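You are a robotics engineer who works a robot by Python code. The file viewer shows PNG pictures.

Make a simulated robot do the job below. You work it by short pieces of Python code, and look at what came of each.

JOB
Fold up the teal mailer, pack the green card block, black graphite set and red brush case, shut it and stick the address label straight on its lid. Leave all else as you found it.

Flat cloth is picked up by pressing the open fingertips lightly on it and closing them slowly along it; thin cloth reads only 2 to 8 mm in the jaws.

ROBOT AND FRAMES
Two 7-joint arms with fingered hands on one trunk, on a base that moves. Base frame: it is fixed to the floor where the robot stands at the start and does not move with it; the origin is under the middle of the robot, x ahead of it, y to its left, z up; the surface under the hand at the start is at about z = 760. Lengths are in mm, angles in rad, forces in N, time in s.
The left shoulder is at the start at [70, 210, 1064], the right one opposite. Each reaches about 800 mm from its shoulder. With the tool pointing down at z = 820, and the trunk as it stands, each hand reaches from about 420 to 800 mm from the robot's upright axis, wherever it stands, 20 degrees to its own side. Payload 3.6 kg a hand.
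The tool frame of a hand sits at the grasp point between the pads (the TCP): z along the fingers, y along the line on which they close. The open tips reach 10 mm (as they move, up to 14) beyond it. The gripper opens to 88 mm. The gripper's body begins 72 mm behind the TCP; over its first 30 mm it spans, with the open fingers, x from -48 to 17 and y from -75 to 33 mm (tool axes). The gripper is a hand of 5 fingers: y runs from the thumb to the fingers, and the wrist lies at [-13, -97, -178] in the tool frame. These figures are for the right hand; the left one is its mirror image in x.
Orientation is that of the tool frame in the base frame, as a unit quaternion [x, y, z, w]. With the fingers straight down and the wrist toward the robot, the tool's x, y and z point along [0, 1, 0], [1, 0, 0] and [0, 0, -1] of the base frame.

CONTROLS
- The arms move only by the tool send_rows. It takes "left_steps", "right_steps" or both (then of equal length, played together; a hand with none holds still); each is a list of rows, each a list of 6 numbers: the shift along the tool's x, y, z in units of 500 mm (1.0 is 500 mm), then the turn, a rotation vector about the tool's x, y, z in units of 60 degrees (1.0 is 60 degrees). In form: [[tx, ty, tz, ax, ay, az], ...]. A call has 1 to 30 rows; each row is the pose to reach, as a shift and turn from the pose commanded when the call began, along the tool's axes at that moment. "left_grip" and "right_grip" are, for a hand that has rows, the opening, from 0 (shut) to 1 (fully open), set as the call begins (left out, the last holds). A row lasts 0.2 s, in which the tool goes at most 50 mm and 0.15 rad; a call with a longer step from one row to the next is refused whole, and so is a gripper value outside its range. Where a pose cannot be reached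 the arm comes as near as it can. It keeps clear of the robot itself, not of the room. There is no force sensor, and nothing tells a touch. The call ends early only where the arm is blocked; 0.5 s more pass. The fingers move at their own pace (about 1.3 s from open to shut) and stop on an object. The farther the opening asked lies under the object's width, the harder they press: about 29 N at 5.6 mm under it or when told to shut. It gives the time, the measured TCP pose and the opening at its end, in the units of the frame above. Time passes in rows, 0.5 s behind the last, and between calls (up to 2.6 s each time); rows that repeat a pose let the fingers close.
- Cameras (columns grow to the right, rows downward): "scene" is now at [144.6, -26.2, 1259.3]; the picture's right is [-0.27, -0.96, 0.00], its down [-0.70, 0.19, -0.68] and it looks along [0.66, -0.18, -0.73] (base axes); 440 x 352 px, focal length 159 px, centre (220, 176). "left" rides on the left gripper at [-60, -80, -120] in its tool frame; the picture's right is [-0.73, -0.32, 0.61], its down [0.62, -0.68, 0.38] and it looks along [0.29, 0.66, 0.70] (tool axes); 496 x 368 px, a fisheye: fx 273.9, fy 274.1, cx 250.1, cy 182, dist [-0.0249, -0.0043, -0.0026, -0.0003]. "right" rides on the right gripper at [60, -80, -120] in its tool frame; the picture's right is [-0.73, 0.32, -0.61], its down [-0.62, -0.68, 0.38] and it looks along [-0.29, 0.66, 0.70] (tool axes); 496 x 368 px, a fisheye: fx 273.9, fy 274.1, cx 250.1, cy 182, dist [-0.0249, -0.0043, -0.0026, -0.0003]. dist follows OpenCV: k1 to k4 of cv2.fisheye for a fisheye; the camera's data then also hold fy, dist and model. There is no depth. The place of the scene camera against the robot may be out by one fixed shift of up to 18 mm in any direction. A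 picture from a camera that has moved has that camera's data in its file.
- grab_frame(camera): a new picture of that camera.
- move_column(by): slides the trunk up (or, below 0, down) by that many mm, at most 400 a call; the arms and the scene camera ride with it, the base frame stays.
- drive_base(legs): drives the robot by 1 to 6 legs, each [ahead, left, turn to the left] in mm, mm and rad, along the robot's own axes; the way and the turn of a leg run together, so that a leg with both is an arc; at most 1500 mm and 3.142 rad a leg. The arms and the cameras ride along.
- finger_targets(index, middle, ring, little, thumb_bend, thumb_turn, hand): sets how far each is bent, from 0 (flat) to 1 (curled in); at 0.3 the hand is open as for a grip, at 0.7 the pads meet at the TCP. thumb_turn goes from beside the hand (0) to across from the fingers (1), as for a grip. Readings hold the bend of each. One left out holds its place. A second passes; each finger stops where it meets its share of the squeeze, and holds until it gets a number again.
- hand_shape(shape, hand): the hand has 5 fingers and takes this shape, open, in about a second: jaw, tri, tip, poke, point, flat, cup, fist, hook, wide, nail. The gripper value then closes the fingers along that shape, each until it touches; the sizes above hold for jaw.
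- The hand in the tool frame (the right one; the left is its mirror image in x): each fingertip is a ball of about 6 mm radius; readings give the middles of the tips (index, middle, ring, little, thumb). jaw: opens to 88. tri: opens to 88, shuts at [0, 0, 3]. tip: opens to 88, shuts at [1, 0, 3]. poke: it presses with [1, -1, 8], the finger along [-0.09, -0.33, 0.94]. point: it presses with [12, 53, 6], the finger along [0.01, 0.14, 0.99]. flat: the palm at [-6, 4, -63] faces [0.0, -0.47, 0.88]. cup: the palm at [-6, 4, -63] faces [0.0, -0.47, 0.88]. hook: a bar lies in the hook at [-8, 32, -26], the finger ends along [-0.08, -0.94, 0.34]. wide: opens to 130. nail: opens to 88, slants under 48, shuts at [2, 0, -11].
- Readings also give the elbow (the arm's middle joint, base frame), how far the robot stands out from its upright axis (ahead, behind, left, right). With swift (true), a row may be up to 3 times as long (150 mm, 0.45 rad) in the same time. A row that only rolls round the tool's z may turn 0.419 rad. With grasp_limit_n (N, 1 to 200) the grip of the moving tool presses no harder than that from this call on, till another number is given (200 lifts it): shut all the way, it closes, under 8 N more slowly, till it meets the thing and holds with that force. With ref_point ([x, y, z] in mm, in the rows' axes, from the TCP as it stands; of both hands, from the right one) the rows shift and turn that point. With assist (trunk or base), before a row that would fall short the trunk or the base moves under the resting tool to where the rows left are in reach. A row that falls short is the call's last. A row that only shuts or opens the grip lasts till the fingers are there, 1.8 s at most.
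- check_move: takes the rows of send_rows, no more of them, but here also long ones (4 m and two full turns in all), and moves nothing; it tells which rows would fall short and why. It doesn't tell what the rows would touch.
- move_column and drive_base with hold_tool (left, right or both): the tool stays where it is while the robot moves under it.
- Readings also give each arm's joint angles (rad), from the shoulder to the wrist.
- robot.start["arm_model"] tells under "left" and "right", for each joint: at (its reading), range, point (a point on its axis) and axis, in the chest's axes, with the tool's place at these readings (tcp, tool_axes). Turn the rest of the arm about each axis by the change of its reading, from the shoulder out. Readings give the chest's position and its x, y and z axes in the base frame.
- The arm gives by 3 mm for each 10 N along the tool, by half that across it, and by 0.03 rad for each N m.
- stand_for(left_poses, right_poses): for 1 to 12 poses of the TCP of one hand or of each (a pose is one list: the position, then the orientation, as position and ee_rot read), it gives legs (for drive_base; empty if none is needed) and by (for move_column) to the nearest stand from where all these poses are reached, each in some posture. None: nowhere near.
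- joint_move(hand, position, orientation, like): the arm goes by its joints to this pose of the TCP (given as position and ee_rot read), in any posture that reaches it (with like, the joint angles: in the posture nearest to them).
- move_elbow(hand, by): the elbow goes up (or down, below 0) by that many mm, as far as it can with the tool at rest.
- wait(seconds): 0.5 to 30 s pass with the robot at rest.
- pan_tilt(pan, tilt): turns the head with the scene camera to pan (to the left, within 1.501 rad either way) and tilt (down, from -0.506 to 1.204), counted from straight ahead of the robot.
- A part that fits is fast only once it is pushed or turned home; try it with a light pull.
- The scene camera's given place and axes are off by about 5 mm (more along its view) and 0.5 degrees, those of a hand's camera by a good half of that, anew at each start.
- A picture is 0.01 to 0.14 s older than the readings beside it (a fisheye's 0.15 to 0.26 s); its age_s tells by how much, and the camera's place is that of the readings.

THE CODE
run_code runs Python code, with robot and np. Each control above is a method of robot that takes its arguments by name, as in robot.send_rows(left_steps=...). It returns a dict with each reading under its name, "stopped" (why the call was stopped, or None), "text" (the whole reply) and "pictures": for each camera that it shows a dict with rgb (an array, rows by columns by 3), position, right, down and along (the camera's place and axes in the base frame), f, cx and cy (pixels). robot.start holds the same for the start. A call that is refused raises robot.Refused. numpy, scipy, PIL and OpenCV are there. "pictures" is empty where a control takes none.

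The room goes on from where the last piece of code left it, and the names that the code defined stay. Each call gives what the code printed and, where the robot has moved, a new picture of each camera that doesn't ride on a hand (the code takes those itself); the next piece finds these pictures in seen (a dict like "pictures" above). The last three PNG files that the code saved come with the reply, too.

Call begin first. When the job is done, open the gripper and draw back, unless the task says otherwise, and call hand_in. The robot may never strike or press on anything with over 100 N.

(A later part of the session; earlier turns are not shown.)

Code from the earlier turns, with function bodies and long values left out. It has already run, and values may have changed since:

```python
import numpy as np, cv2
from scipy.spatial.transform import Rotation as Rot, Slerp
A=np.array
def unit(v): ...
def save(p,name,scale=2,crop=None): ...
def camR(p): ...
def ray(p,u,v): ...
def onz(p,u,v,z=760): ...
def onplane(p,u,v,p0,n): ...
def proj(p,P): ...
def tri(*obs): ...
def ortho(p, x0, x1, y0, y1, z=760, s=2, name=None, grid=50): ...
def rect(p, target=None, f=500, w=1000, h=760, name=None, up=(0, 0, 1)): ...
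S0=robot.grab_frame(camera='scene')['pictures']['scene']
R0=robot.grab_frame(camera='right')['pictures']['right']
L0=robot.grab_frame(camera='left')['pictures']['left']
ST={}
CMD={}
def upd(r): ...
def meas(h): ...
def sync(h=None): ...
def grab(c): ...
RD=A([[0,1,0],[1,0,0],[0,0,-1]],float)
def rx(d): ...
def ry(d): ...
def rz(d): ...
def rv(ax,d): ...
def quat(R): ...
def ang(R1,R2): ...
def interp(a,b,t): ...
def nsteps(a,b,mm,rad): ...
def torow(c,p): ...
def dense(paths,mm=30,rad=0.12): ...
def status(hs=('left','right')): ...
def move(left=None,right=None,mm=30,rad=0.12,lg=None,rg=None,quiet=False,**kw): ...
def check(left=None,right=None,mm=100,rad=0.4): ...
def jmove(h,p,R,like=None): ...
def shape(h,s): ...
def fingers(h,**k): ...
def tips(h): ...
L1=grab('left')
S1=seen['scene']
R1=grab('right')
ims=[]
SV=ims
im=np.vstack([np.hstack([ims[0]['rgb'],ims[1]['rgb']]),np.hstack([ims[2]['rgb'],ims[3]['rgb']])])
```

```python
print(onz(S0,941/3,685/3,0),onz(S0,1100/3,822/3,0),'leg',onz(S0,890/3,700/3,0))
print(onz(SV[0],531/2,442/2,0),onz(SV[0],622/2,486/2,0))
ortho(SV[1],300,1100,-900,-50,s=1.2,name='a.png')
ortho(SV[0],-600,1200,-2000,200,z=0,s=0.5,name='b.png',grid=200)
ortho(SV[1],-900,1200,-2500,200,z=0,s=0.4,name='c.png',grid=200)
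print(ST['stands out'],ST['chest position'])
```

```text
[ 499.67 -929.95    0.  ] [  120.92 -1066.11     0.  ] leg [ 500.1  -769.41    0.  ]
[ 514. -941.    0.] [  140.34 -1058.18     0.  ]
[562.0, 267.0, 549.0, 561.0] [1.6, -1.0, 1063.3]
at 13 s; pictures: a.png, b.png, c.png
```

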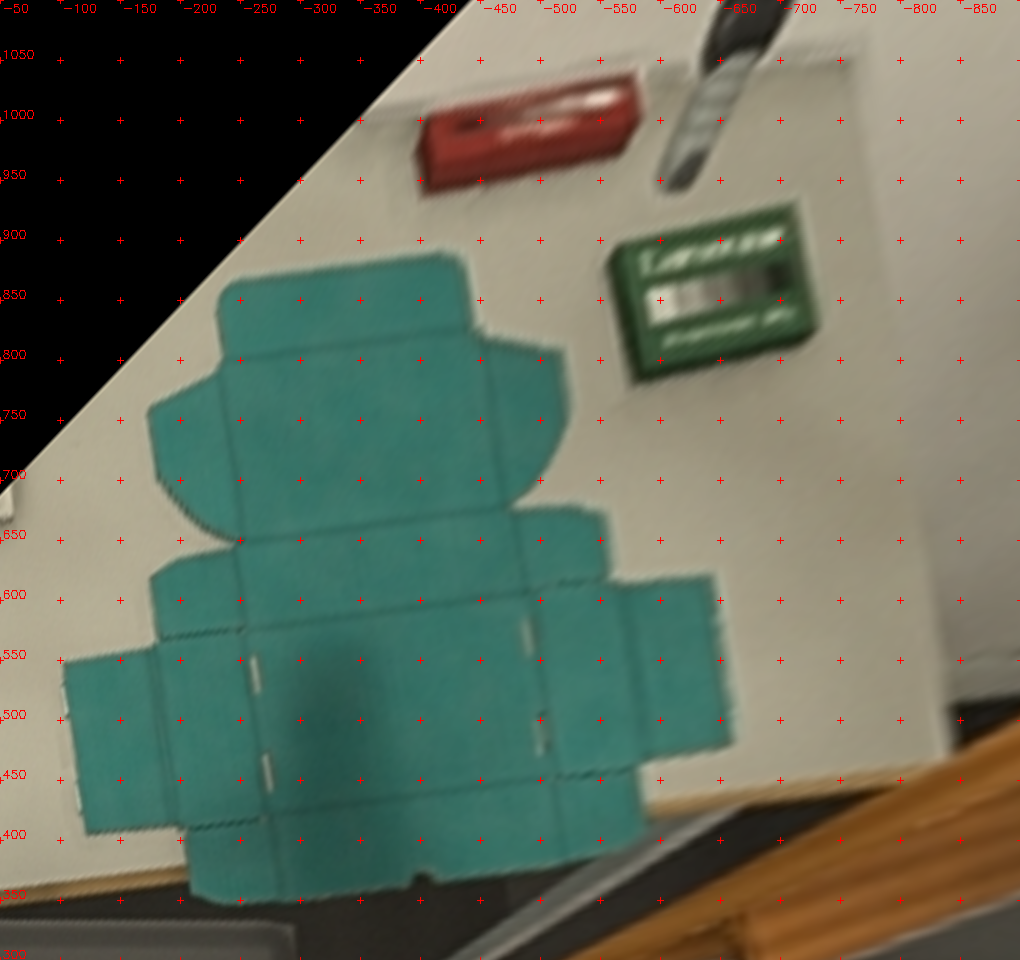

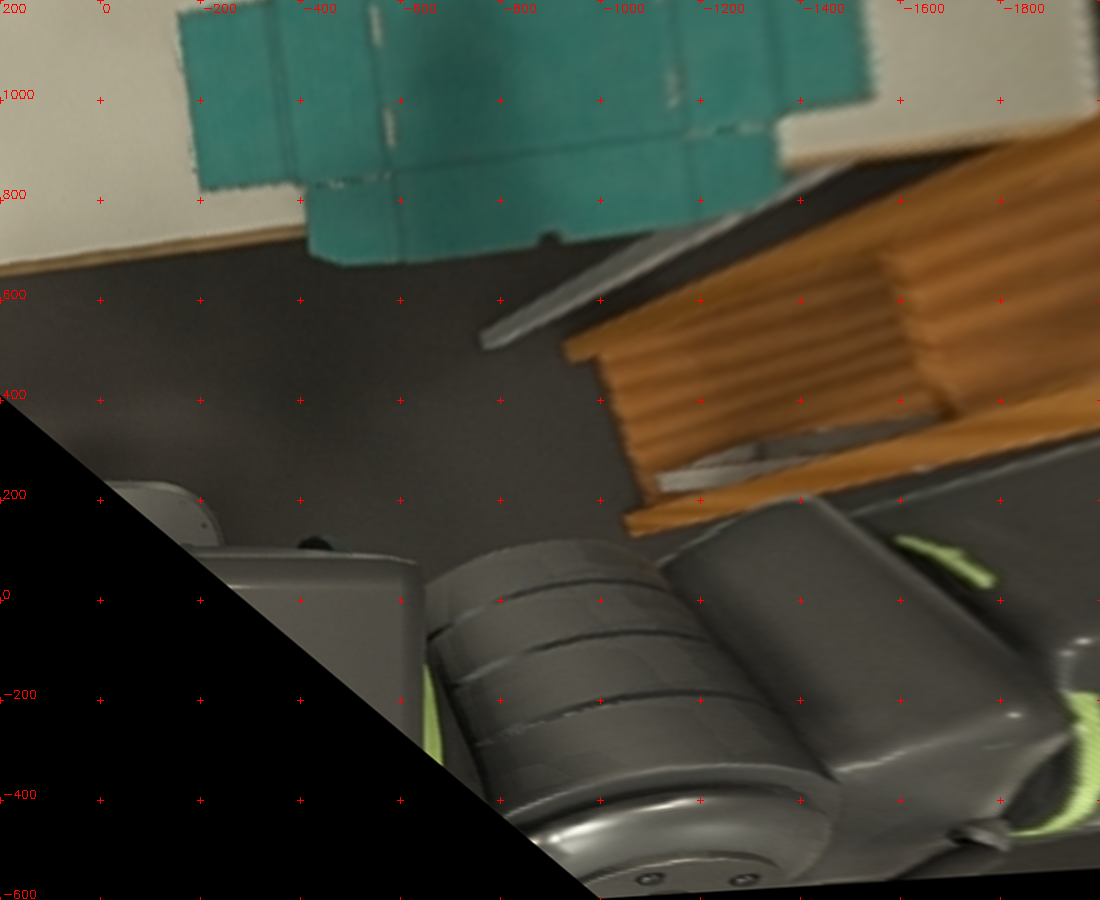

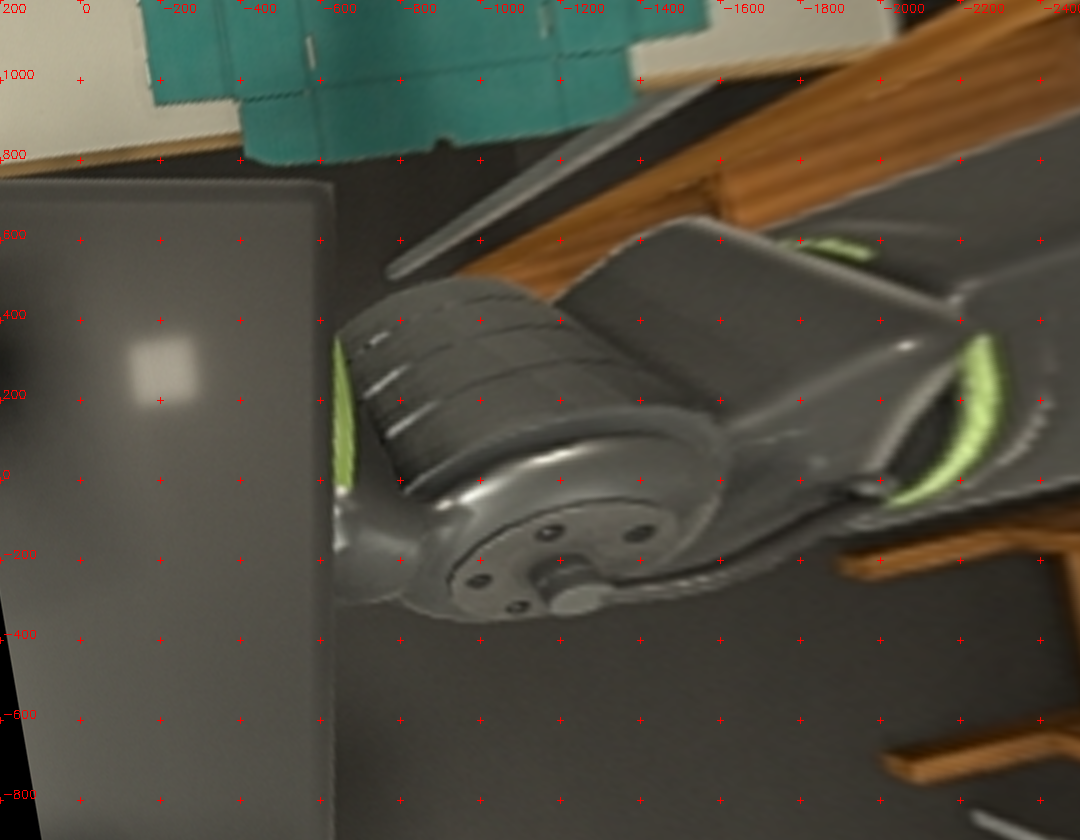

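```python
move(left=([520,200,1030],RD),right=([520,-200,1030],RD))
r=upd(robot.move_column(by=100)); print(r['text'])
r=upd(robot.drive_base(legs=[[-60,0,0],[18,-410,0],[0,0,0.134]])); print(r['text'])
sync()
upd(robot.pan_tilt(pan=0,tilt=0.85))
S2=grab('scene'); save(S2,'a.png',3)
L2=grab('left'); R2=grab('right'); save(L2,'b.png'); save(R2,'c.png')
```

```text
left p [ 518.   199.7 1031. ] err [-2.  -0.3  1. ] rot err 0.002 w 87.6 q [2.286, 0.92, -1.965, 1.976, 1.473, -1.243, 1.063]
right p [ 518.3 -198.6 1031.3] err [-1.7  1.4  1.3] rot err 0.000 w 87.6 q [2.3, 0.913, -1.984, 1.977, 1.478, -1.232, 1.068]
time_s: 16.6
left_position: [519.3, 199.7, 1129.4]
left_ee_rot: [0.707, 0.707, 0.0, -0.001]
left_grip_width: 87.6
left_shape: jaw
left_bend: [0.3, 0.3, 0.3, 0.3, 0.3, 0.97]
left_fingertips: [[-4.9, 49.4, 2.3], [9.1, 50.0, 3.8], [22.8, 49.1, -0.1], [36.7, 48.2, -15.4], [0.7, -50.2, 0.9]]
left_joint angles: [2.297, 0.918, -1.981, 1.976, 1.477, -1.234, 1.063]
left_elbow: [233.2, 437.0, 1293.5]
right_position: [519.4, -199.0, 1130.1]
right_ee_rot: [0.707, 0.707, 0.0, 0.0]
right_grip_width: 87.6
right_shape: jaw
right_bend: [0.3, 0.3, 0.3, 0.3, 0.3, 0.97]
right_fingertips: [[4.3, 48.9, 2.1], [-8.8, 49.5, 2.9], [-23.0, 50.4, 0.6], [-35.7, 47.8, -15.8], [-0.2, -49.7, 1.1]]
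right_joint angles: [2.316, 0.911, -2.005, 1.977, 1.484, -1.218, 1.068]
right_elbow: [230.6, -439.5, 1294.3]
trunk travel left (down, up): [-700.0, 240.0]
robot x, y, heading: [-0.9, -0.6, 0.0]
stands out: [583.0, 267.0, 510.0, 510.0]
chest position: [2.9, -0.5, 1163.8]
chest axes: [[1.0, 0.0, -0.0028], [0.0, 1.0, 0.0], [0.0028, 0.0, 1.0]]
head pan, tilt: [-0.497, 0.75]
time_s: 20.6
left_position: [446.7, -142.5, 1131.9]
left_ee_rot: [0.66, 0.751, 0.0, -0.002]
left_grip_width: 87.6
left_shape: jaw
left_bend: [0.3, 0.3, 0.3, 0.3, 0.3, 0.97]
left_fingertips: [[-4.9, 49.4, 2.3], [9.1, 50.0, 3.8], [22.8, 49.1, -0.1], [36.7, 48.2, -15.4], [0.7, -50.2, 0.9]]
left_joint angles: [2.299, 0.918, -1.979, 1.974, 1.478, -1.236, 1.063]
left_elbow: [132.8, 58.0, 1295.3]
right_position: [497.2, -535.8, 1131.3]
right_ee_rot: [0.66, 0.751, -0.001, -0.001]
right_grip_width: 87.6
right_shape: jaw
right_bend: [0.3, 0.3, 0.3, 0.3, 0.3, 0.97]
right_fingertips: [[4.3, 48.9, 2.1], [-8.8, 49.5, 2.9], [-23.0, 50.4, 0.6], [-35.7, 47.8, -15.8], [-0.2, -49.7, 1.1]]
right_joint angles: [2.318, 0.911, -2.005, 1.976, 1.485, -1.22, 1.066]
right_elbow: [243.3, -808.7, 1295.9]
trunk travel left (down, up): [-700.0, 240.0]
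robot x, y, heading: [-44.4, -405.0, 0.133]
stands out: [583.0, 267.0, 510.0, 510.0]
chest position: [-40.7, -405.9, 1162.2]
chest axes: [[0.9915, 0.1302, -0.0025], [-0.1302, 0.9915, 0.0006], [0.0026, -0.0003, 1.0]]
head pan, tilt: [-0.497, 0.75]
at 22 s; pictures: scene, a.png, b.png, c.png
```

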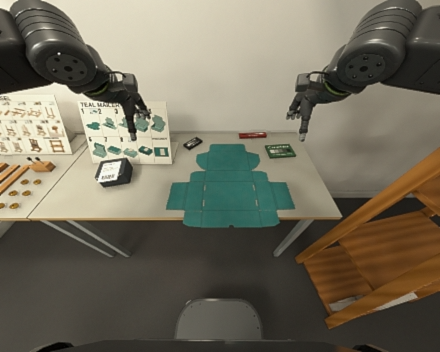

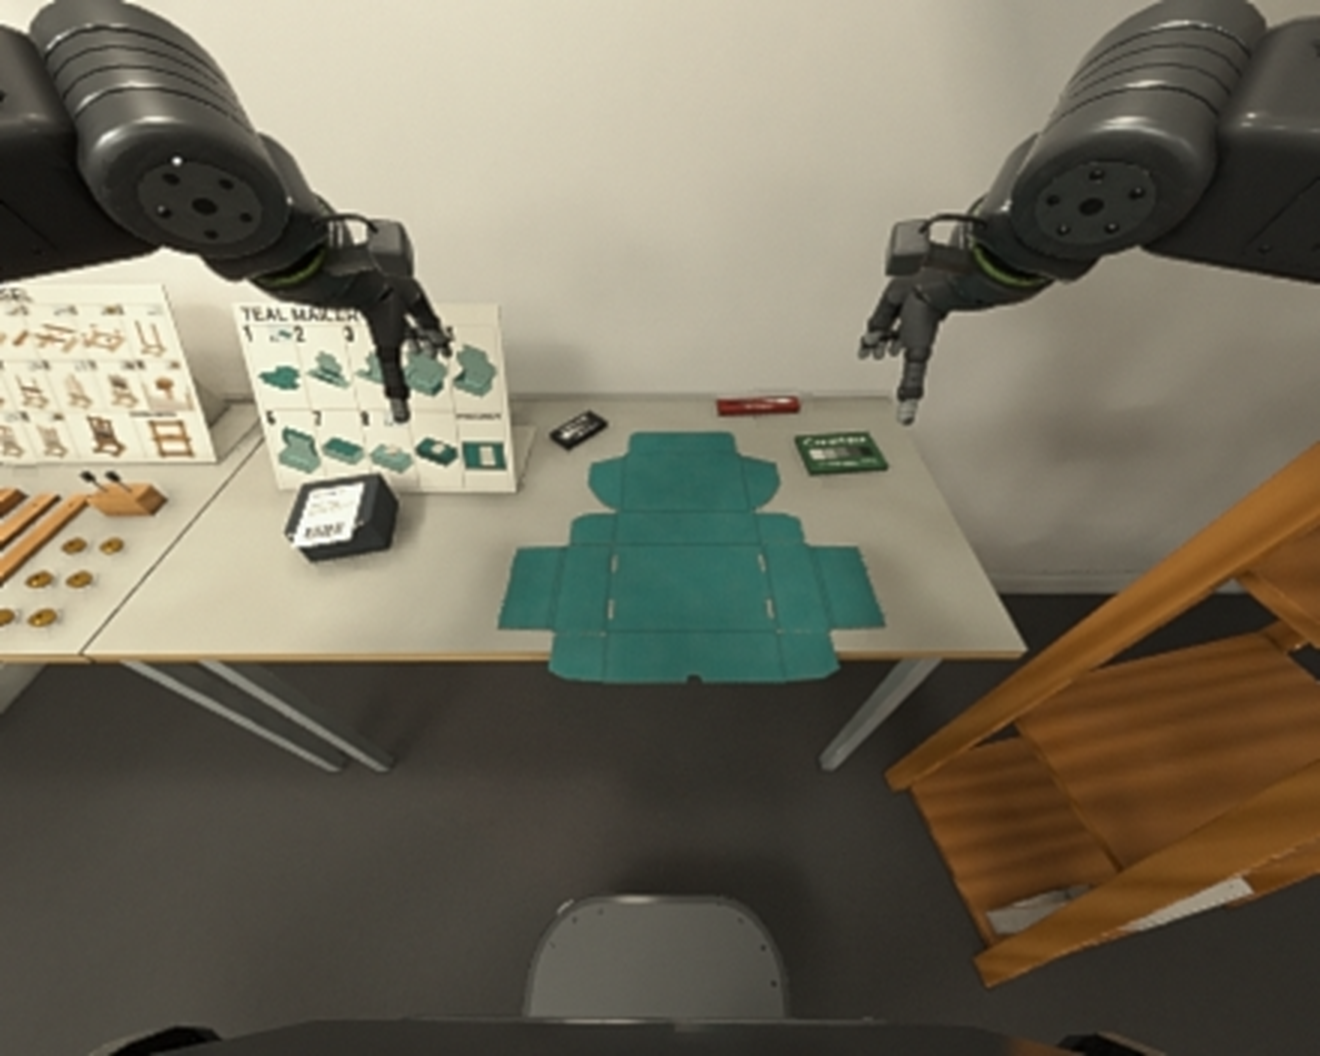

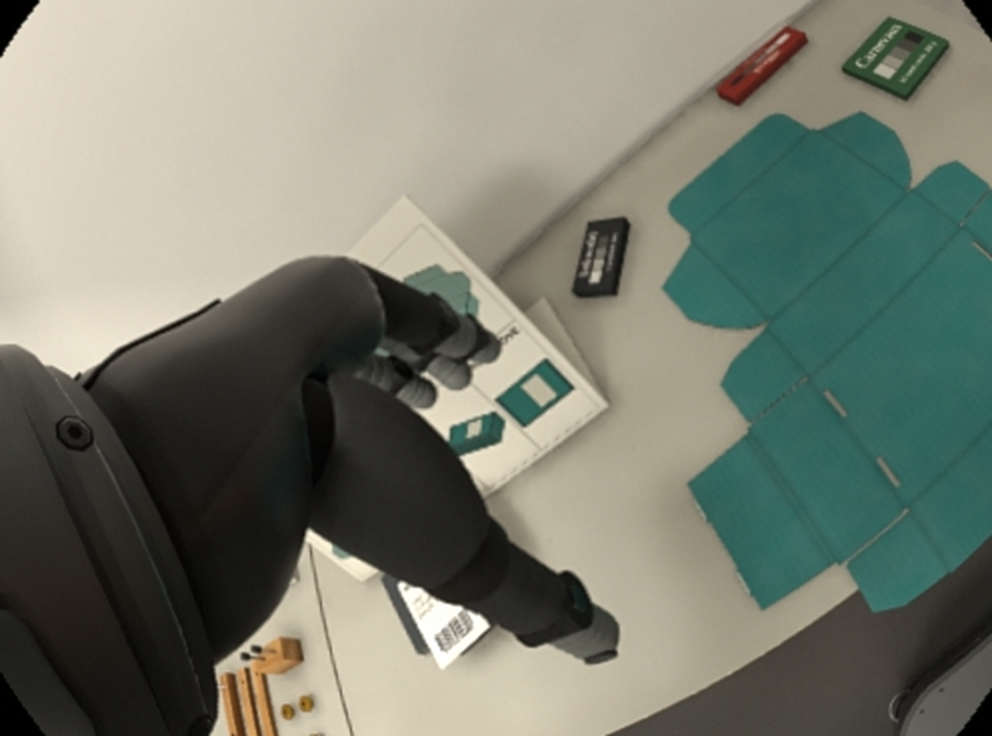

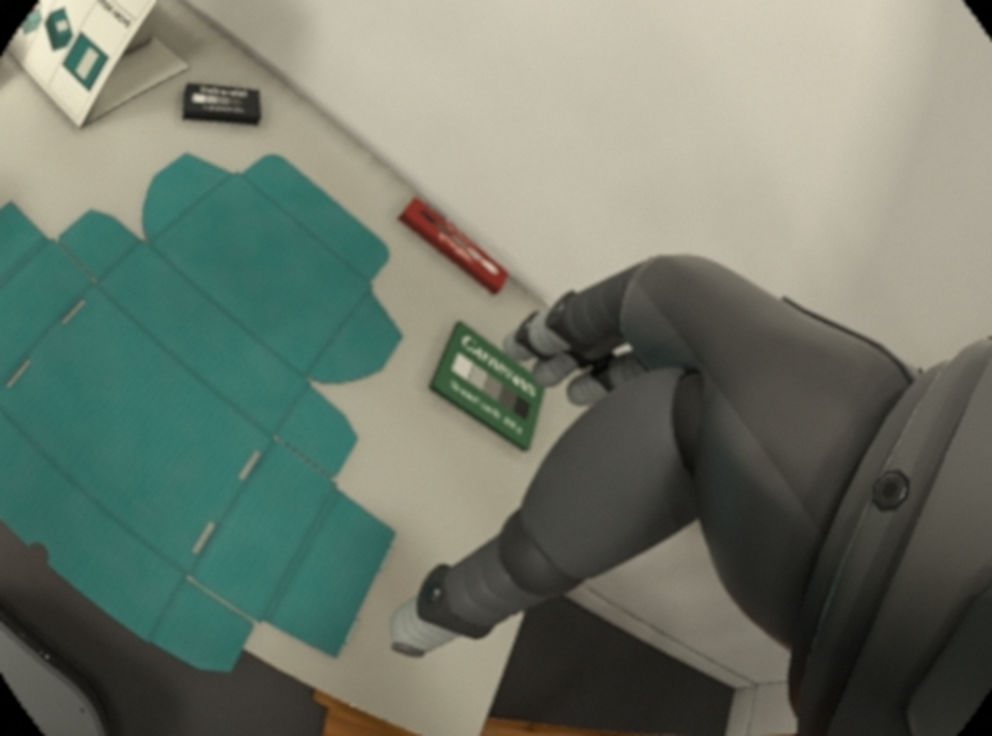

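```python
lib3=r'''
TH=0.133; RW=rz(np.degrees(TH)); OW=A([515.,-381.,760.])
def toW(p): return (A(p,float)-OW)@RW
def toB(p): return A(p,float)@RW.T+OW
def picW(p):
    q=dict(p); q['position']=toW(p['position'])
    for k in('right','down','along'): q[k]=A(p[k])@RW
    return q
def meas(h): return toW(ST[h+'_position']), RW.T@Rot.from_quat(ST[h+'_ee_rot']).as_matrix()
def grab(c):
    r=robot.grab_frame(camera=c); return picW(r['pictures'][c])
def jmove(h,p,R,like=None):
    kw=dict(like=list(map(float,like))) if like is not None else {}
    r=upd(robot.joint_move(hand=h,position=list(map(float,toB(p))),orientation=quat(RW@R),**kw)); CMD[h]=(A(p,float),R)
    if r['stopped']: print('STOPPED',r['stopped']); status([h]); sync(h); return False
    status([h]); return True
def elbow(h): return toW(ST[h+'_elbow'])
'''
open('/workdir/runs/start0/lib3.py','w').write(lib3); exec(lib3)
S2,L2,R2=picW(S2),picW(L2),picW(R2)
sync(); print(CMD, toW(ST['chest position']))
move(left=([-10,200,200],RD),right=([-10,-200,200],RD))
L3=grab('left'); R3=grab('right')
print(elbow('left'),elbow('right'))
ortho(L3,-180,400,-300,320,z=2,s=1.8,name='a.png');ortho(R3,-180,400,-300,320,z=2,s=1.8,name='b.png'); save(L3,'c.png')
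```

```text
{'left': (array([-37.09, 247.61, 370.8 ]), array([[ 0.,  1., -0.],
       [ 1., -0.,  0.],
       [ 0., -0., -1.]])), 'right': (array([ -38.21, -151.37,  369.1 ]), array([[ 0.,  1., -0.],
       [ 1., -0.,  0.],
       [ 0., -0., -1.]]))} [-552.59   48.2   404.  ]
left p [ -9.94 199.48 200.8 ] err [ 0.06 -0.52  0.8 ] rot err 0.006 w 87.6 q [1.944, 0.749, -2.108, 1.972, 1.035, -1.023, 1.435]
right p [  -8.92 -197.86  200.3 ] err [1.08 2.14 0.3 ] rot err 0.005 w 87.6 q [1.995, 0.991, -2.18, 1.962, 1.068, -0.915, 1.183]
[-253.89  448.33  475.2 ] [-309.82 -405.6   462.8 ]
at 24 s; pictures: scene, a.png, b.png, c.png
```

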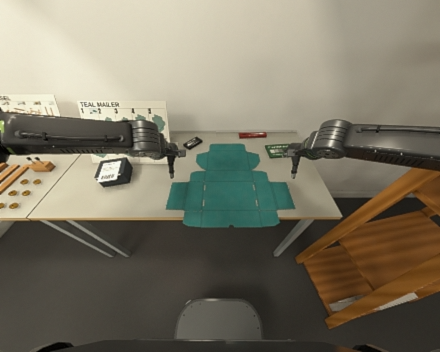

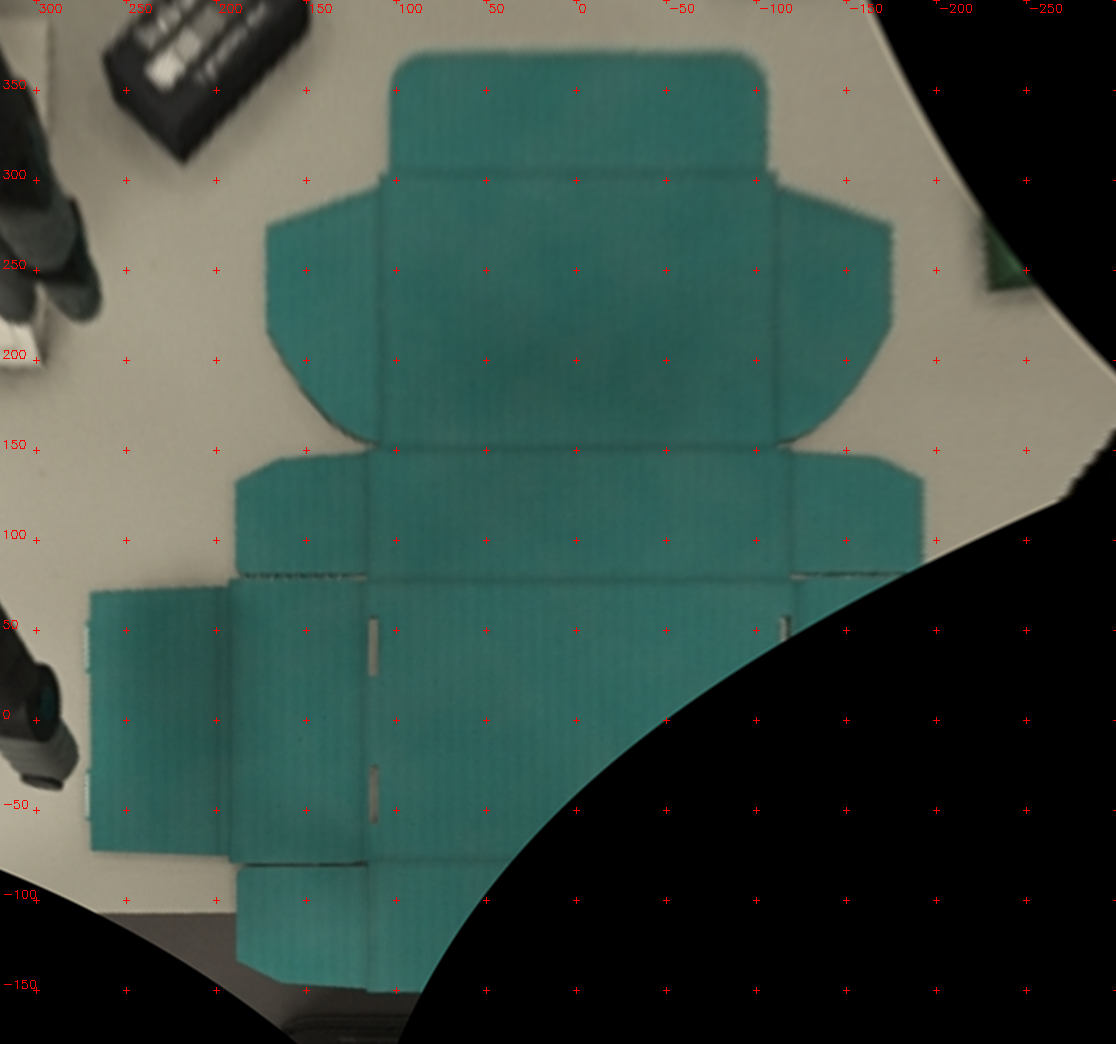

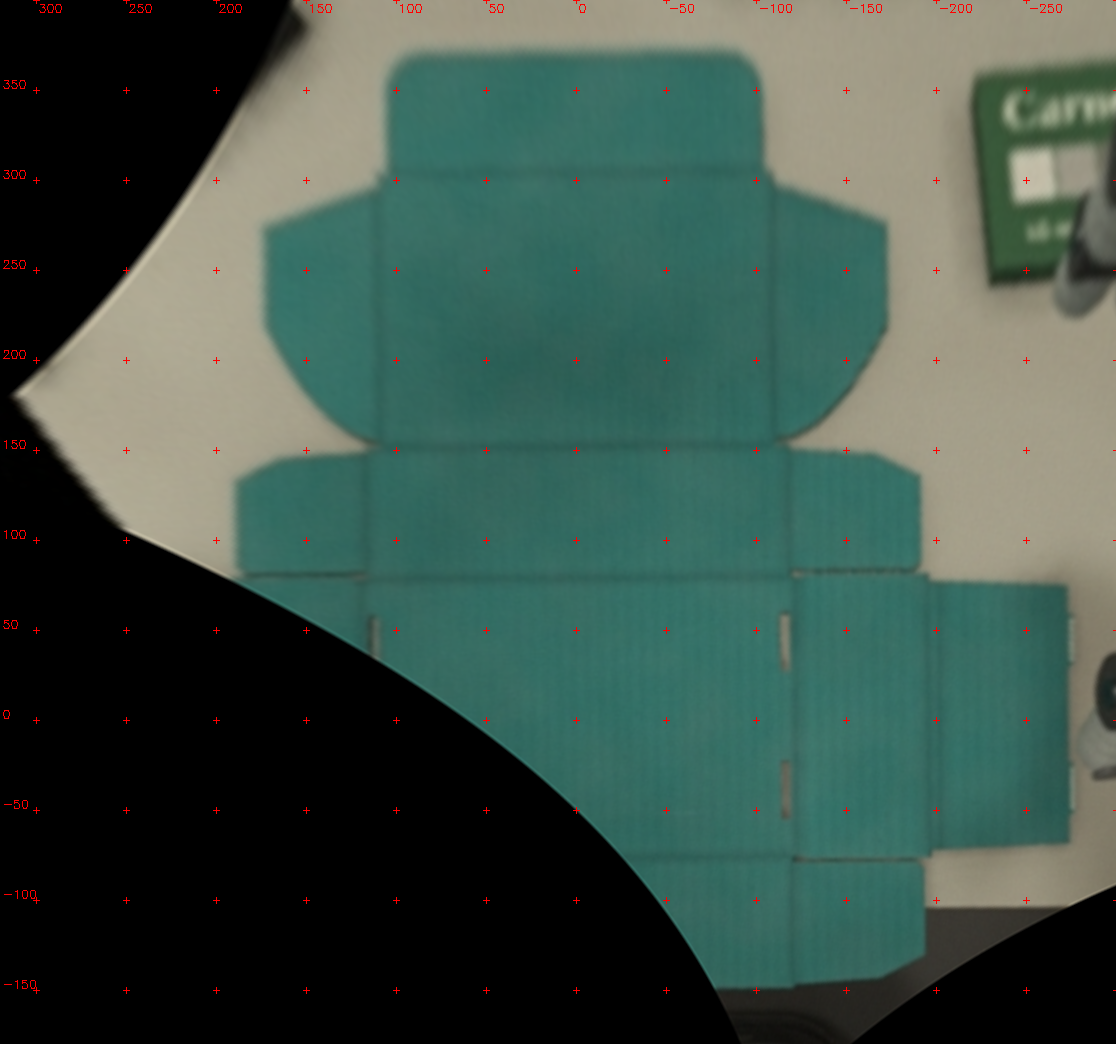

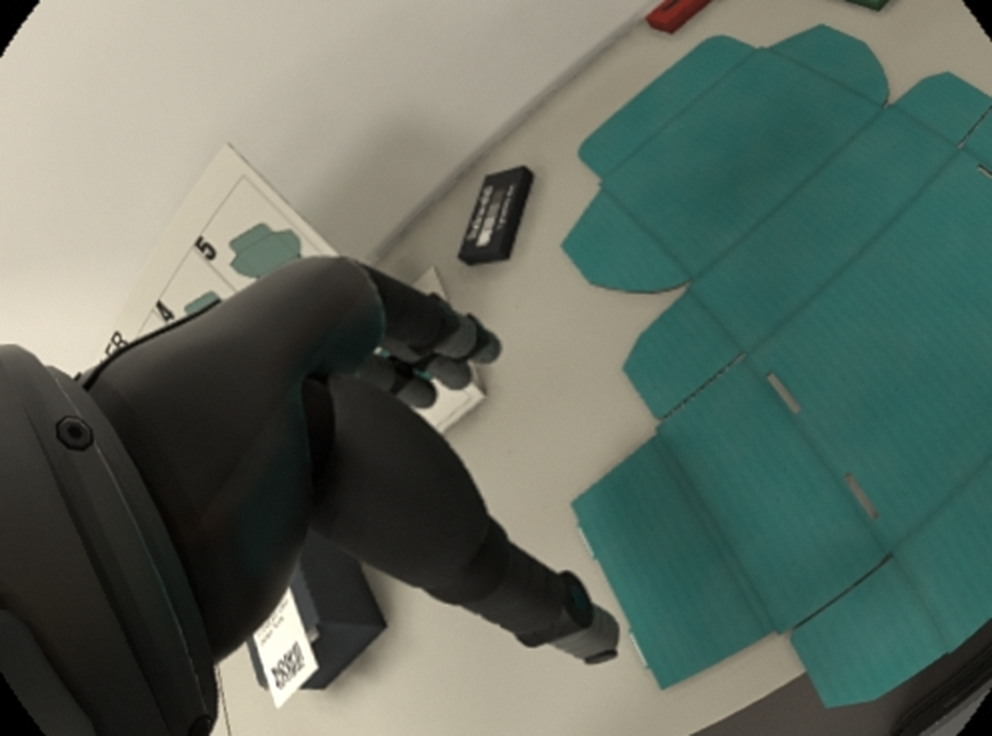

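```python
move(left=([-10,170,200],RD),right=([60,-60,200],RD))
ims=[]
for s in ['point','flat','poke','nail']:
    shape('right',s)
    if s=='nail':
        move(right=(None,None),rg=0.4); print(ST['right_bend'],ST['right_fingertips'],ST['right_grip_width'])
    p=grab('left'); ims.append(rect(p,target=[60,-60,240],f=900,w=700,h=560)['rgb'])
save(np.vstack([np.hstack(ims[:2]),np.hstack(ims[2:])]),'a.png',1)
save(grab('right'),'b.png')
```

```text
left p [ -9.77 169.8  201.2 ] err [ 0.23 -0.2   1.2 ] rot err 0.005 w 87.6 q [1.922, 0.66, -2.084, 1.955, 1.03, -1.056, 1.503]
right p [ 61.67 -60.92 201.2 ] err [ 1.67 -0.92  1.2 ] rot err 0.007 w 87.6 q [1.864, 0.508, -2.063, 1.613, 1.159, -0.955, 1.316]
right point [0.28, 0.96, 0.96, 0.95, 0.93, 0.56] [[11.9, 54.0, 0.3], [-8.0, -6.4, -43.2], [-21.5, -8.6, -47.5], [-31.9, -9.4, -50.4], [16.2, 28.7, -22.5]]
right flat [0.01, 0.04, 0.09, 0.18, 0.34, 0.27] [[9.2, 79.9, -19.5], [-8.7, 85.7, -13.3], [-27.2, 72.9, -10.9], [-45.7, 54.9, -22.2], [35.7, 45.7, -38.4]]
right poke [0.67, 0.9, 0.91, 0.91, 1.0, 0.91] [[1.1, 4.7, 4.3], [-8.0, -3.2, -34.6], [-21.3, -6.3, -41.9], [-32.7, -5.5, -45.8], [11.4, 1.8, -32.6]]
right nail [0.3, 0.93, 0.95, 0.96, 0.36, 0.98] [[-0.1, 49.0, 2.4], [-8.5, -2.7, -39.4], [-20.6, -5.5, -45.3], [-30.8, -7.2, -50.7], [-0.3, -47.8, 2.0]]
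right p [ 61.68 -60.82 201.  ] err [ 1.68 -0.82  1.  ] rot err 0.005 w 34.7 q [1.862, 0.51, -2.063, 1.613, 1.155, -0.953, 1.318]
[0.63, 0.93, 0.95, 0.96, 0.43, 1.0] [[0.6, 22.8, -9.4], [-8.5, -2.7, -39.4], [-21.7, -5.9, -46.9], [-30.9, -7.1, -52.1], [0.4, -24.3, -10.9]] 34.7
at 32 s; pictures: scene, a.png, b.png
```

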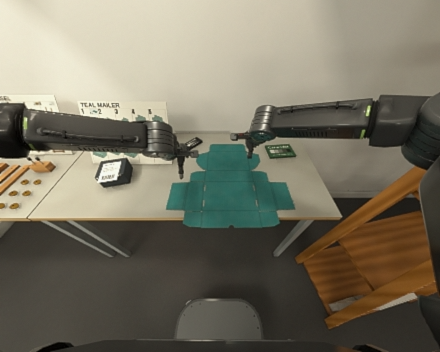

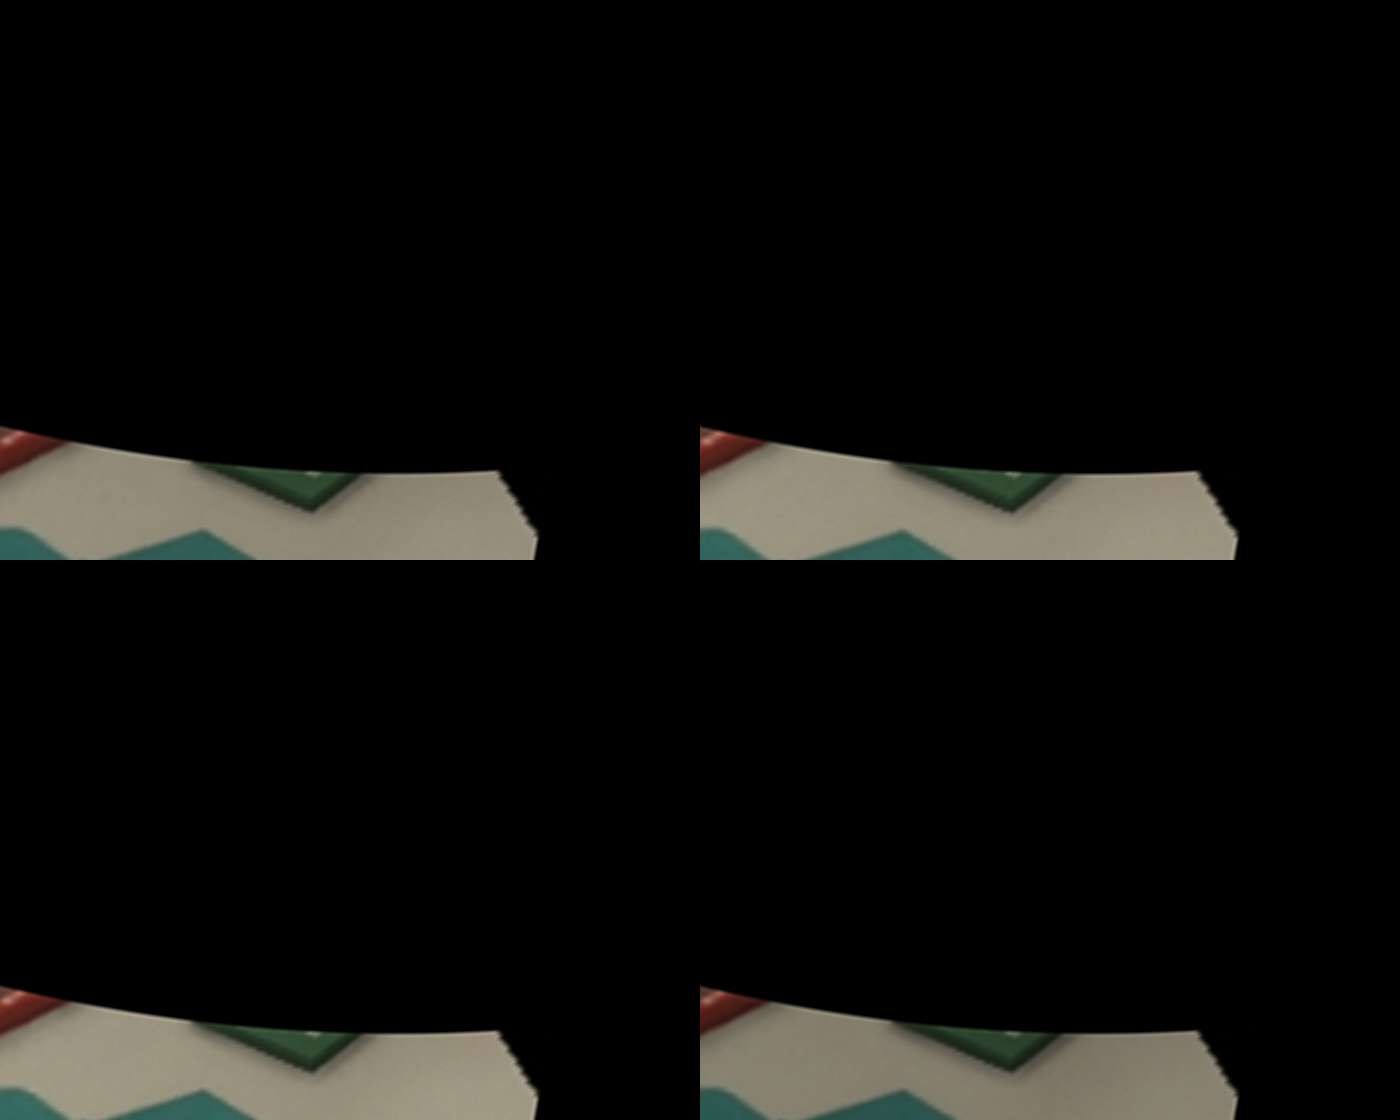

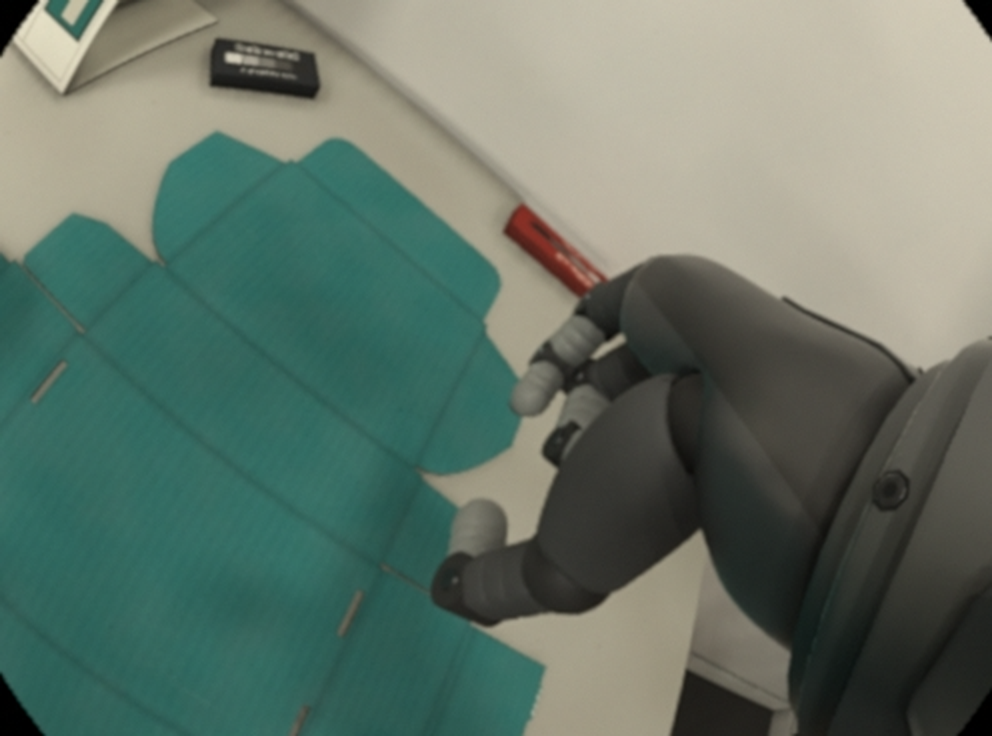

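```python
lib4=r'''
from scipy.optimize import least_squares
AM=robot.start['arm_model']
def chest():
    return toW(ST['chest position']), RW.T@A(ST['chest axes']).T
def rod(a,t):
    K=A([[0,-a[2],a[1]],[a[2],0,-a[0]],[-a[1],a[0],0]]); return np.eye(3)+np.sin(t)*K+(1-np.cos(t))*K@K
_M={h:dict(at=A(AM[h]['at']),P=A(AM[h]['point']),ax=[unit(a) for a in AM[h]['axis']],tcp=A(AM[h]['tcp']),R=Rot.from_matrix(A(AM[h]['tool_axes']).T).as_matrix(),rng=A(AM[h]['range'])) for h in('left','right')}
def fk(h,q,ch=None):
    m=_M[h]; t,R=ch if ch is not None else chest(); pts=[]
    for i in range(7):
        pts.append(R@m['P'][i]+t)
        Ri=rod(m['ax'][i],q[i]-m['at'][i]); t=t+R@(m['P'][i]-Ri@m['P'][i]); R=R@Ri
    return R@m['tcp']+t,R@m['R'],A(pts)
def ik(h,p,R,q0=None,ch=None,w=0.02,margin=0.02):
    m=_M[h]; ch=ch if ch is not None else chest(); q0=A(ST[h+'_joint angles'] if q0 is None else q0,float)
    lo,hi=m['rng'][:,0]+margin,m['rng'][:,1]-margin; mid=(lo+hi)/2; hw=(hi-lo)/2
    def f(q):
        P,Q,_=fk(h,q,ch); E=Q@R.T
        return np.concatenate([(P-p)/10,Rot.from_matrix(E).as_rotvec()*20,w*(q-q0),0.05*((q-mid)/hw)**5])
    s=least_squares(f,np.clip(q0,lo+1e-4,hi-1e-4),bounds=(lo,hi),max_nfev=60); P,Q,pts=fk(h,s.x,ch)
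    return s.x,np.linalg.norm(P-p),ang(Q,R),pts
def ikpath(h,poses,q0=None,ch=None,show=True):
    q=q0; out=[]
    for p,R in poses:
        q,e,a,pts=ik(h,A(p,float),R,q,ch); out.append(q)
        if show: print(A(p).round(0),'e %.1f a %.2f'%(e,a),'q',q,'elb',pts[3].round(0),'wr',pts[5].round(0))
    return out
def mirror(h,v): 
    v=A(v,float).copy()
    if h=='left': v[...,0]*=-1
    return v
def ori(yaw=0,pitch=0,roll=0):
    # from fingers-down: roll about x (W), pitch raises the tool z forward, then yaw
    return rz(yaw)@ry(-pitch)@rx(roll)@RD
'''
open('/workdir/runs/start0/lib4.py','w').write(lib4); exec(lib4)
for h in('left','right'):
    P,Q,pts=fk(h,ST[h+'_joint angles']); print(P,meas(h)[0],ang(Q,meas(h)[1]),pts[3],elbow(h))
Rl=ori(-85,20)
ikpath('left',[([20,130,150],Rl)])
check(left=([20,130,150],Rl))
```

```text
[-12.72 169.48 202.  ] [ -9.67 169.78 201.2 ] 0.005155923227504036 [-236.89  426.39  479.81] [-239.46  427.23  480.6 ]
[ 58.29 -61.59 202.36] [ 61.68 -60.82 201.  ] 0.004229119418493782 [-213.43 -289.7   472.36] [-213.81 -291.22  472.9 ]
[ 20 130 150] e 0.0 a 0.00 q [ 1.61  0.6  -2.07  1.25 -0.2   0.77  1.52] elb [-216.  410.  402.] wr [ 19. 282. 284.]
every row is in reach
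left fingertips at the last pose, as now bent (base frame): [[524.0, -297.0, 925.0], [538.0, -295.0, 925.0], [551.0, -291.0, 928.0], [562.0, -281.0, 942.0], [508.0, -205.0, 892.0]]
at 32 s; pictures: scene
```

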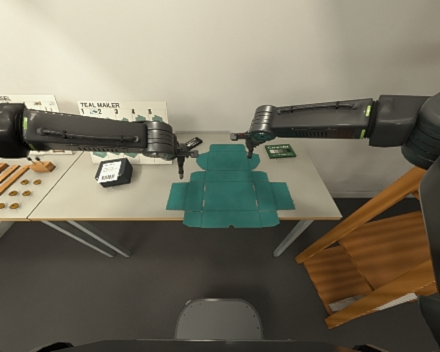

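```python
shape('left','fist')
Rl=ori(-100,35)
move(left=([40,90,210],Rl),right=([20,-60,200],RD))
ims=[]
def snap():
    p=grab('left'); q=rect(p,target=[20,-60,240],f=1100,w=700,h=560); im=q['rgb']
    for t in tips('right'):
        u,v=proj(q,t); cv2.circle(im,(int(u),int(v)),3,(255,0,0),-1)
    ims.append(im); return p
p=snap(); save(p,'b.png')
for s in ['point','flat','jaw']:
    shape('right',s); snap()
save(np.vstack([np.hstack(ims[:2]),np.hstack(ims[2:])]),'a.png',1); print(p['position'])
```

```text
left fist [0.97, 0.98, 0.98, 0.95, 0.89, 0.63] [[-5.0, -5.6, -45.1], [8.0, -6.1, -45.4], [20.8, -8.3, -50.0], [31.0, -9.5, -50.1], [-17.7, 18.9, -17.0]]
left p [ 41.    89.25 210.5 ] err [ 1.   -0.75  0.5 ] rot err 0.009 w 0.0 q [1.269, 0.37, -1.23, 0.768, 2.48, -1.375, -1.569]
right p [ 20.56 -59.75 202.3 ] err [0.56 0.25 2.3 ] rot err 0.005 w 35.0 q [1.899, 0.571, -2.072, 1.805, 1.084, -1.014, 1.445]
right point [0.26, 0.96, 0.98, 0.95, 1.0, 0.59] [[11.7, 55.9, -2.2], [-8.1, -7.3, -42.8], [-20.7, -7.8, -49.7], [-31.6, -9.2, -50.3], [15.2, 27.9, -22.1]]
right flat [0.02, 0.04, 0.09, 0.17, 0.33, 0.26] [[10.8, 78.8, -18.2], [-8.6, 85.7, -11.3], [-26.6, 74.8, -12.2], [-47.1, 54.2, -21.8], [35.8, 45.9, -39.1]]
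right jaw [0.29, 0.29, 0.25, 0.25, 0.33, 0.91] [[5.1, 50.8, 2.5], [-9.1, 50.5, 2.5], [-24.0, 55.6, -1.8], [-37.4, 50.2, -18.1], [8.8, -42.8, 3.4]]
[  7.68 231.63 263.5 ]
at 41 s; pictures: scene, b.png, a.png
```

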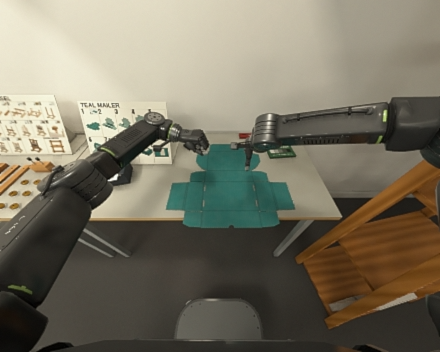

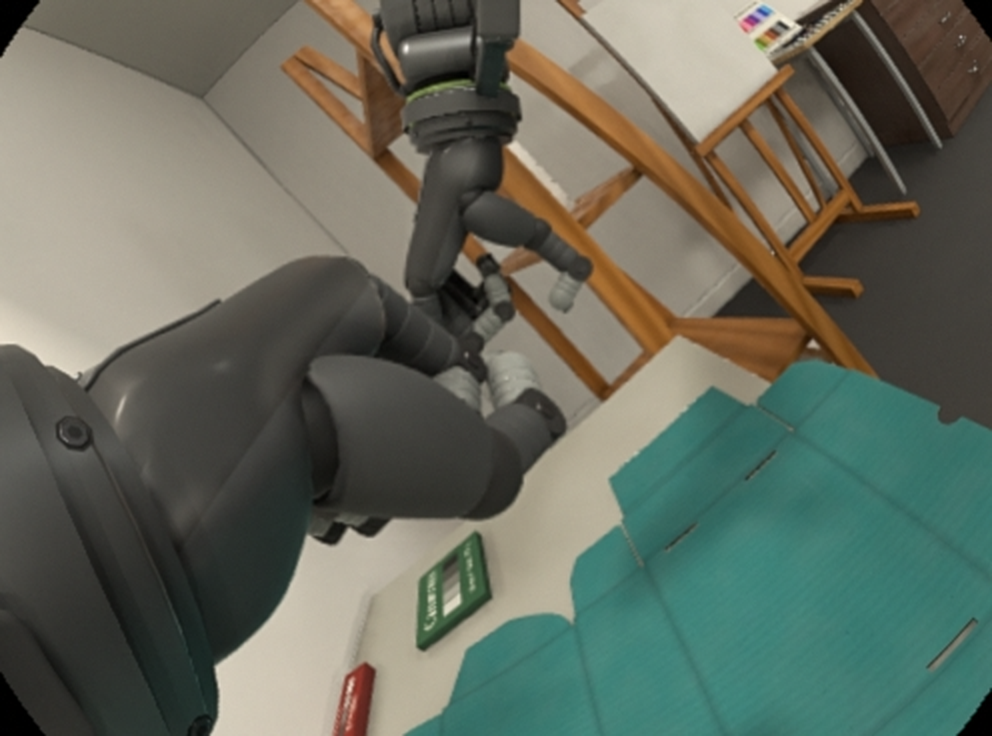

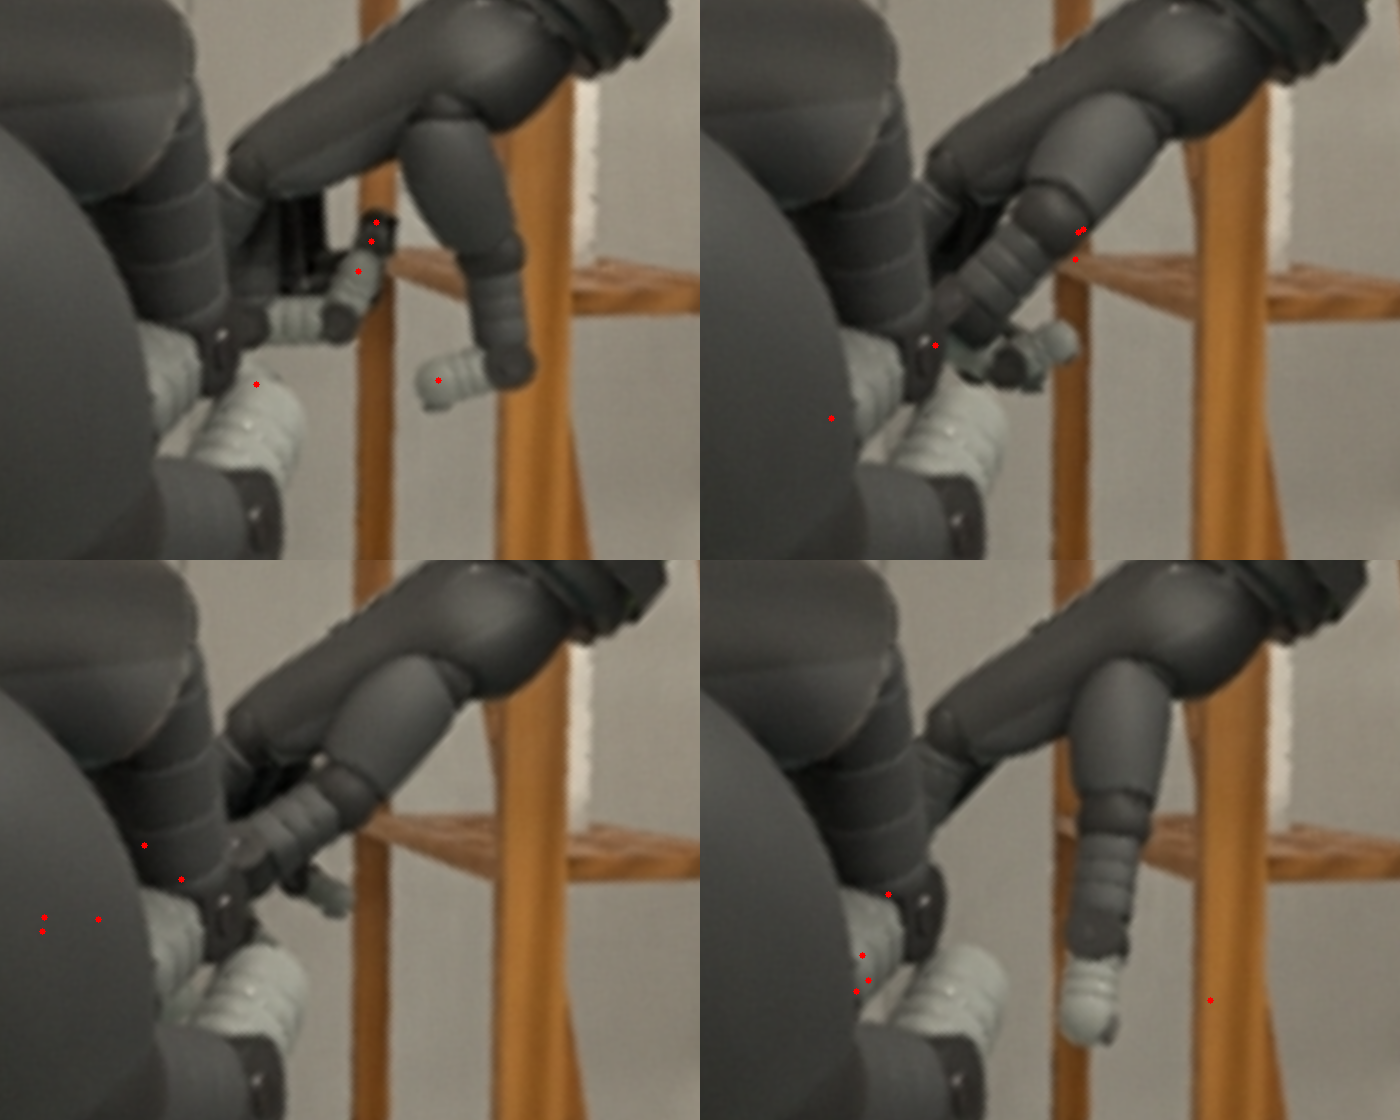

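```python
move(right=([-70,-40,170],RD))
ims=[]
def wait(t=0.5): upd(robot.wait(seconds=t))
def snap():
    wait(0.6); p=grab('left'); c=meas('right')[0]
    # resample on the hand's own mid plane: 4 px/mm
    P,Q=meas('right'); ys=130-np.arange(720)/3.; zs=-150+np.arange(540)/3.
    Z,Y=np.meshgrid(zs,ys,indexing='ij'); X=P+Y[...,None]*Q[:,1]+Z[...,None]*Q[:,2]+3*Q[:,0]
    uv=proj(p,X).astype(np.float32); im=cv2.remap(p['rgb'],uv[...,0],uv[...,1],cv2.INTER_CUBIC)
    for y in range(-100,121,20):
        for z in range(-140,21,20): cv2.drawMarker(im,(int((130-y)*3),int((z+150)*3)),(255,255,0) if (y or z) else (0,255,0),cv2.MARKER_CROSS,5,1)
    for t in ST['right_fingertips']: cv2.circle(im,(int((130-t[1])*3),int((t[2]+150)*3)),3,(255,0,0),-1)
    print(ST['right_bend'],ST['right_fingertips'])
    ims.append(im); return p
p=snap()
for s in ['point','flat']:
    shape('right',s); wait(0.5); snap()
shape('right','nail'); move(right=(None,None),rg=0.5); snap()
save(np.vstack([np.hstack(ims[:2]),np.hstack(ims[2:])]),'a.png',1); print(p['position'])
```

```text
right p [-71.16 -40.22 172.2 ] err [-1.16 -0.22  2.2 ] rot err 0.006 w 87.7 q [1.894, 0.593, -2.114, 2.145, 0.892, -1.162, 1.772]
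[0.3, 0.3, 0.3, 0.32, 0.3, 0.97] [[5.3, 50.0, 1.5], [-8.7, 49.8, 2.4], [-23.0, 50.5, 0.5], [-35.9, 48.1, -16.7], [0.2, -49.5, 0.8]]
right point [0.26, 0.96, 0.97, 0.96, 0.97, 0.59] [[12.3, 56.1, -1.1], [-8.0, -6.7, -43.4], [-21.2, -7.8, -49.0], [-30.8, -9.0, -51.6], [15.6, 27.4, -23.4]]
[0.29, 1.0, 1.0, 0.99, 0.98, 0.87] [[11.9, 52.9, 0.0], [-8.4, -6.1, -49.4], [-20.9, -9.0, -52.5], [-30.4, -9.0, -55.8], [15.2, 25.9, -22.4]]
right flat [0.05, 0.06, 0.06, 0.18, 0.34, 0.11] [[9.5, 76.3, -14.1], [-9.2, 81.4, -8.4], [-27.0, 77.1, -14.7], [-44.9, 55.0, -22.3], [36.0, 46.6, -39.0]]
[0.01, 0.0, 0.0, 0.0, 0.7, 0.0] [[9.1, 78.9, -17.7], [-9.2, 89.2, -16.5], [-27.0, 82.1, -19.8], [-45.9, 64.9, -30.4], [34.1, 48.1, -39.0]]
right nail [0.32, 0.92, 0.92, 0.92, 0.33, 0.87] [[0.2, 46.8, 3.7], [-8.2, -1.7, -37.8], [-21.4, -4.7, -42.8], [-31.8, -7.6, -45.5], [8.4, -44.1, 3.1]]
right p [-71.18 -40.32 172.  ] err [-1.18 -0.32  2.  ] rot err 0.005 w 41.9 q [1.894, 0.593, -2.114, 2.145, 0.895, -1.161, 1.768]
[0.57, 0.93, 0.95, 0.96, 0.38, 1.0] [[0.4, 28.0, -10.0], [-7.3, -3.0, -38.7], [-20.7, -5.9, -46.8], [-30.2, -6.7, -52.4], [1.3, -29.1, -10.5]]
[  7.29 232.49 262.4 ]
at 51 s; pictures: scene, a.png
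```

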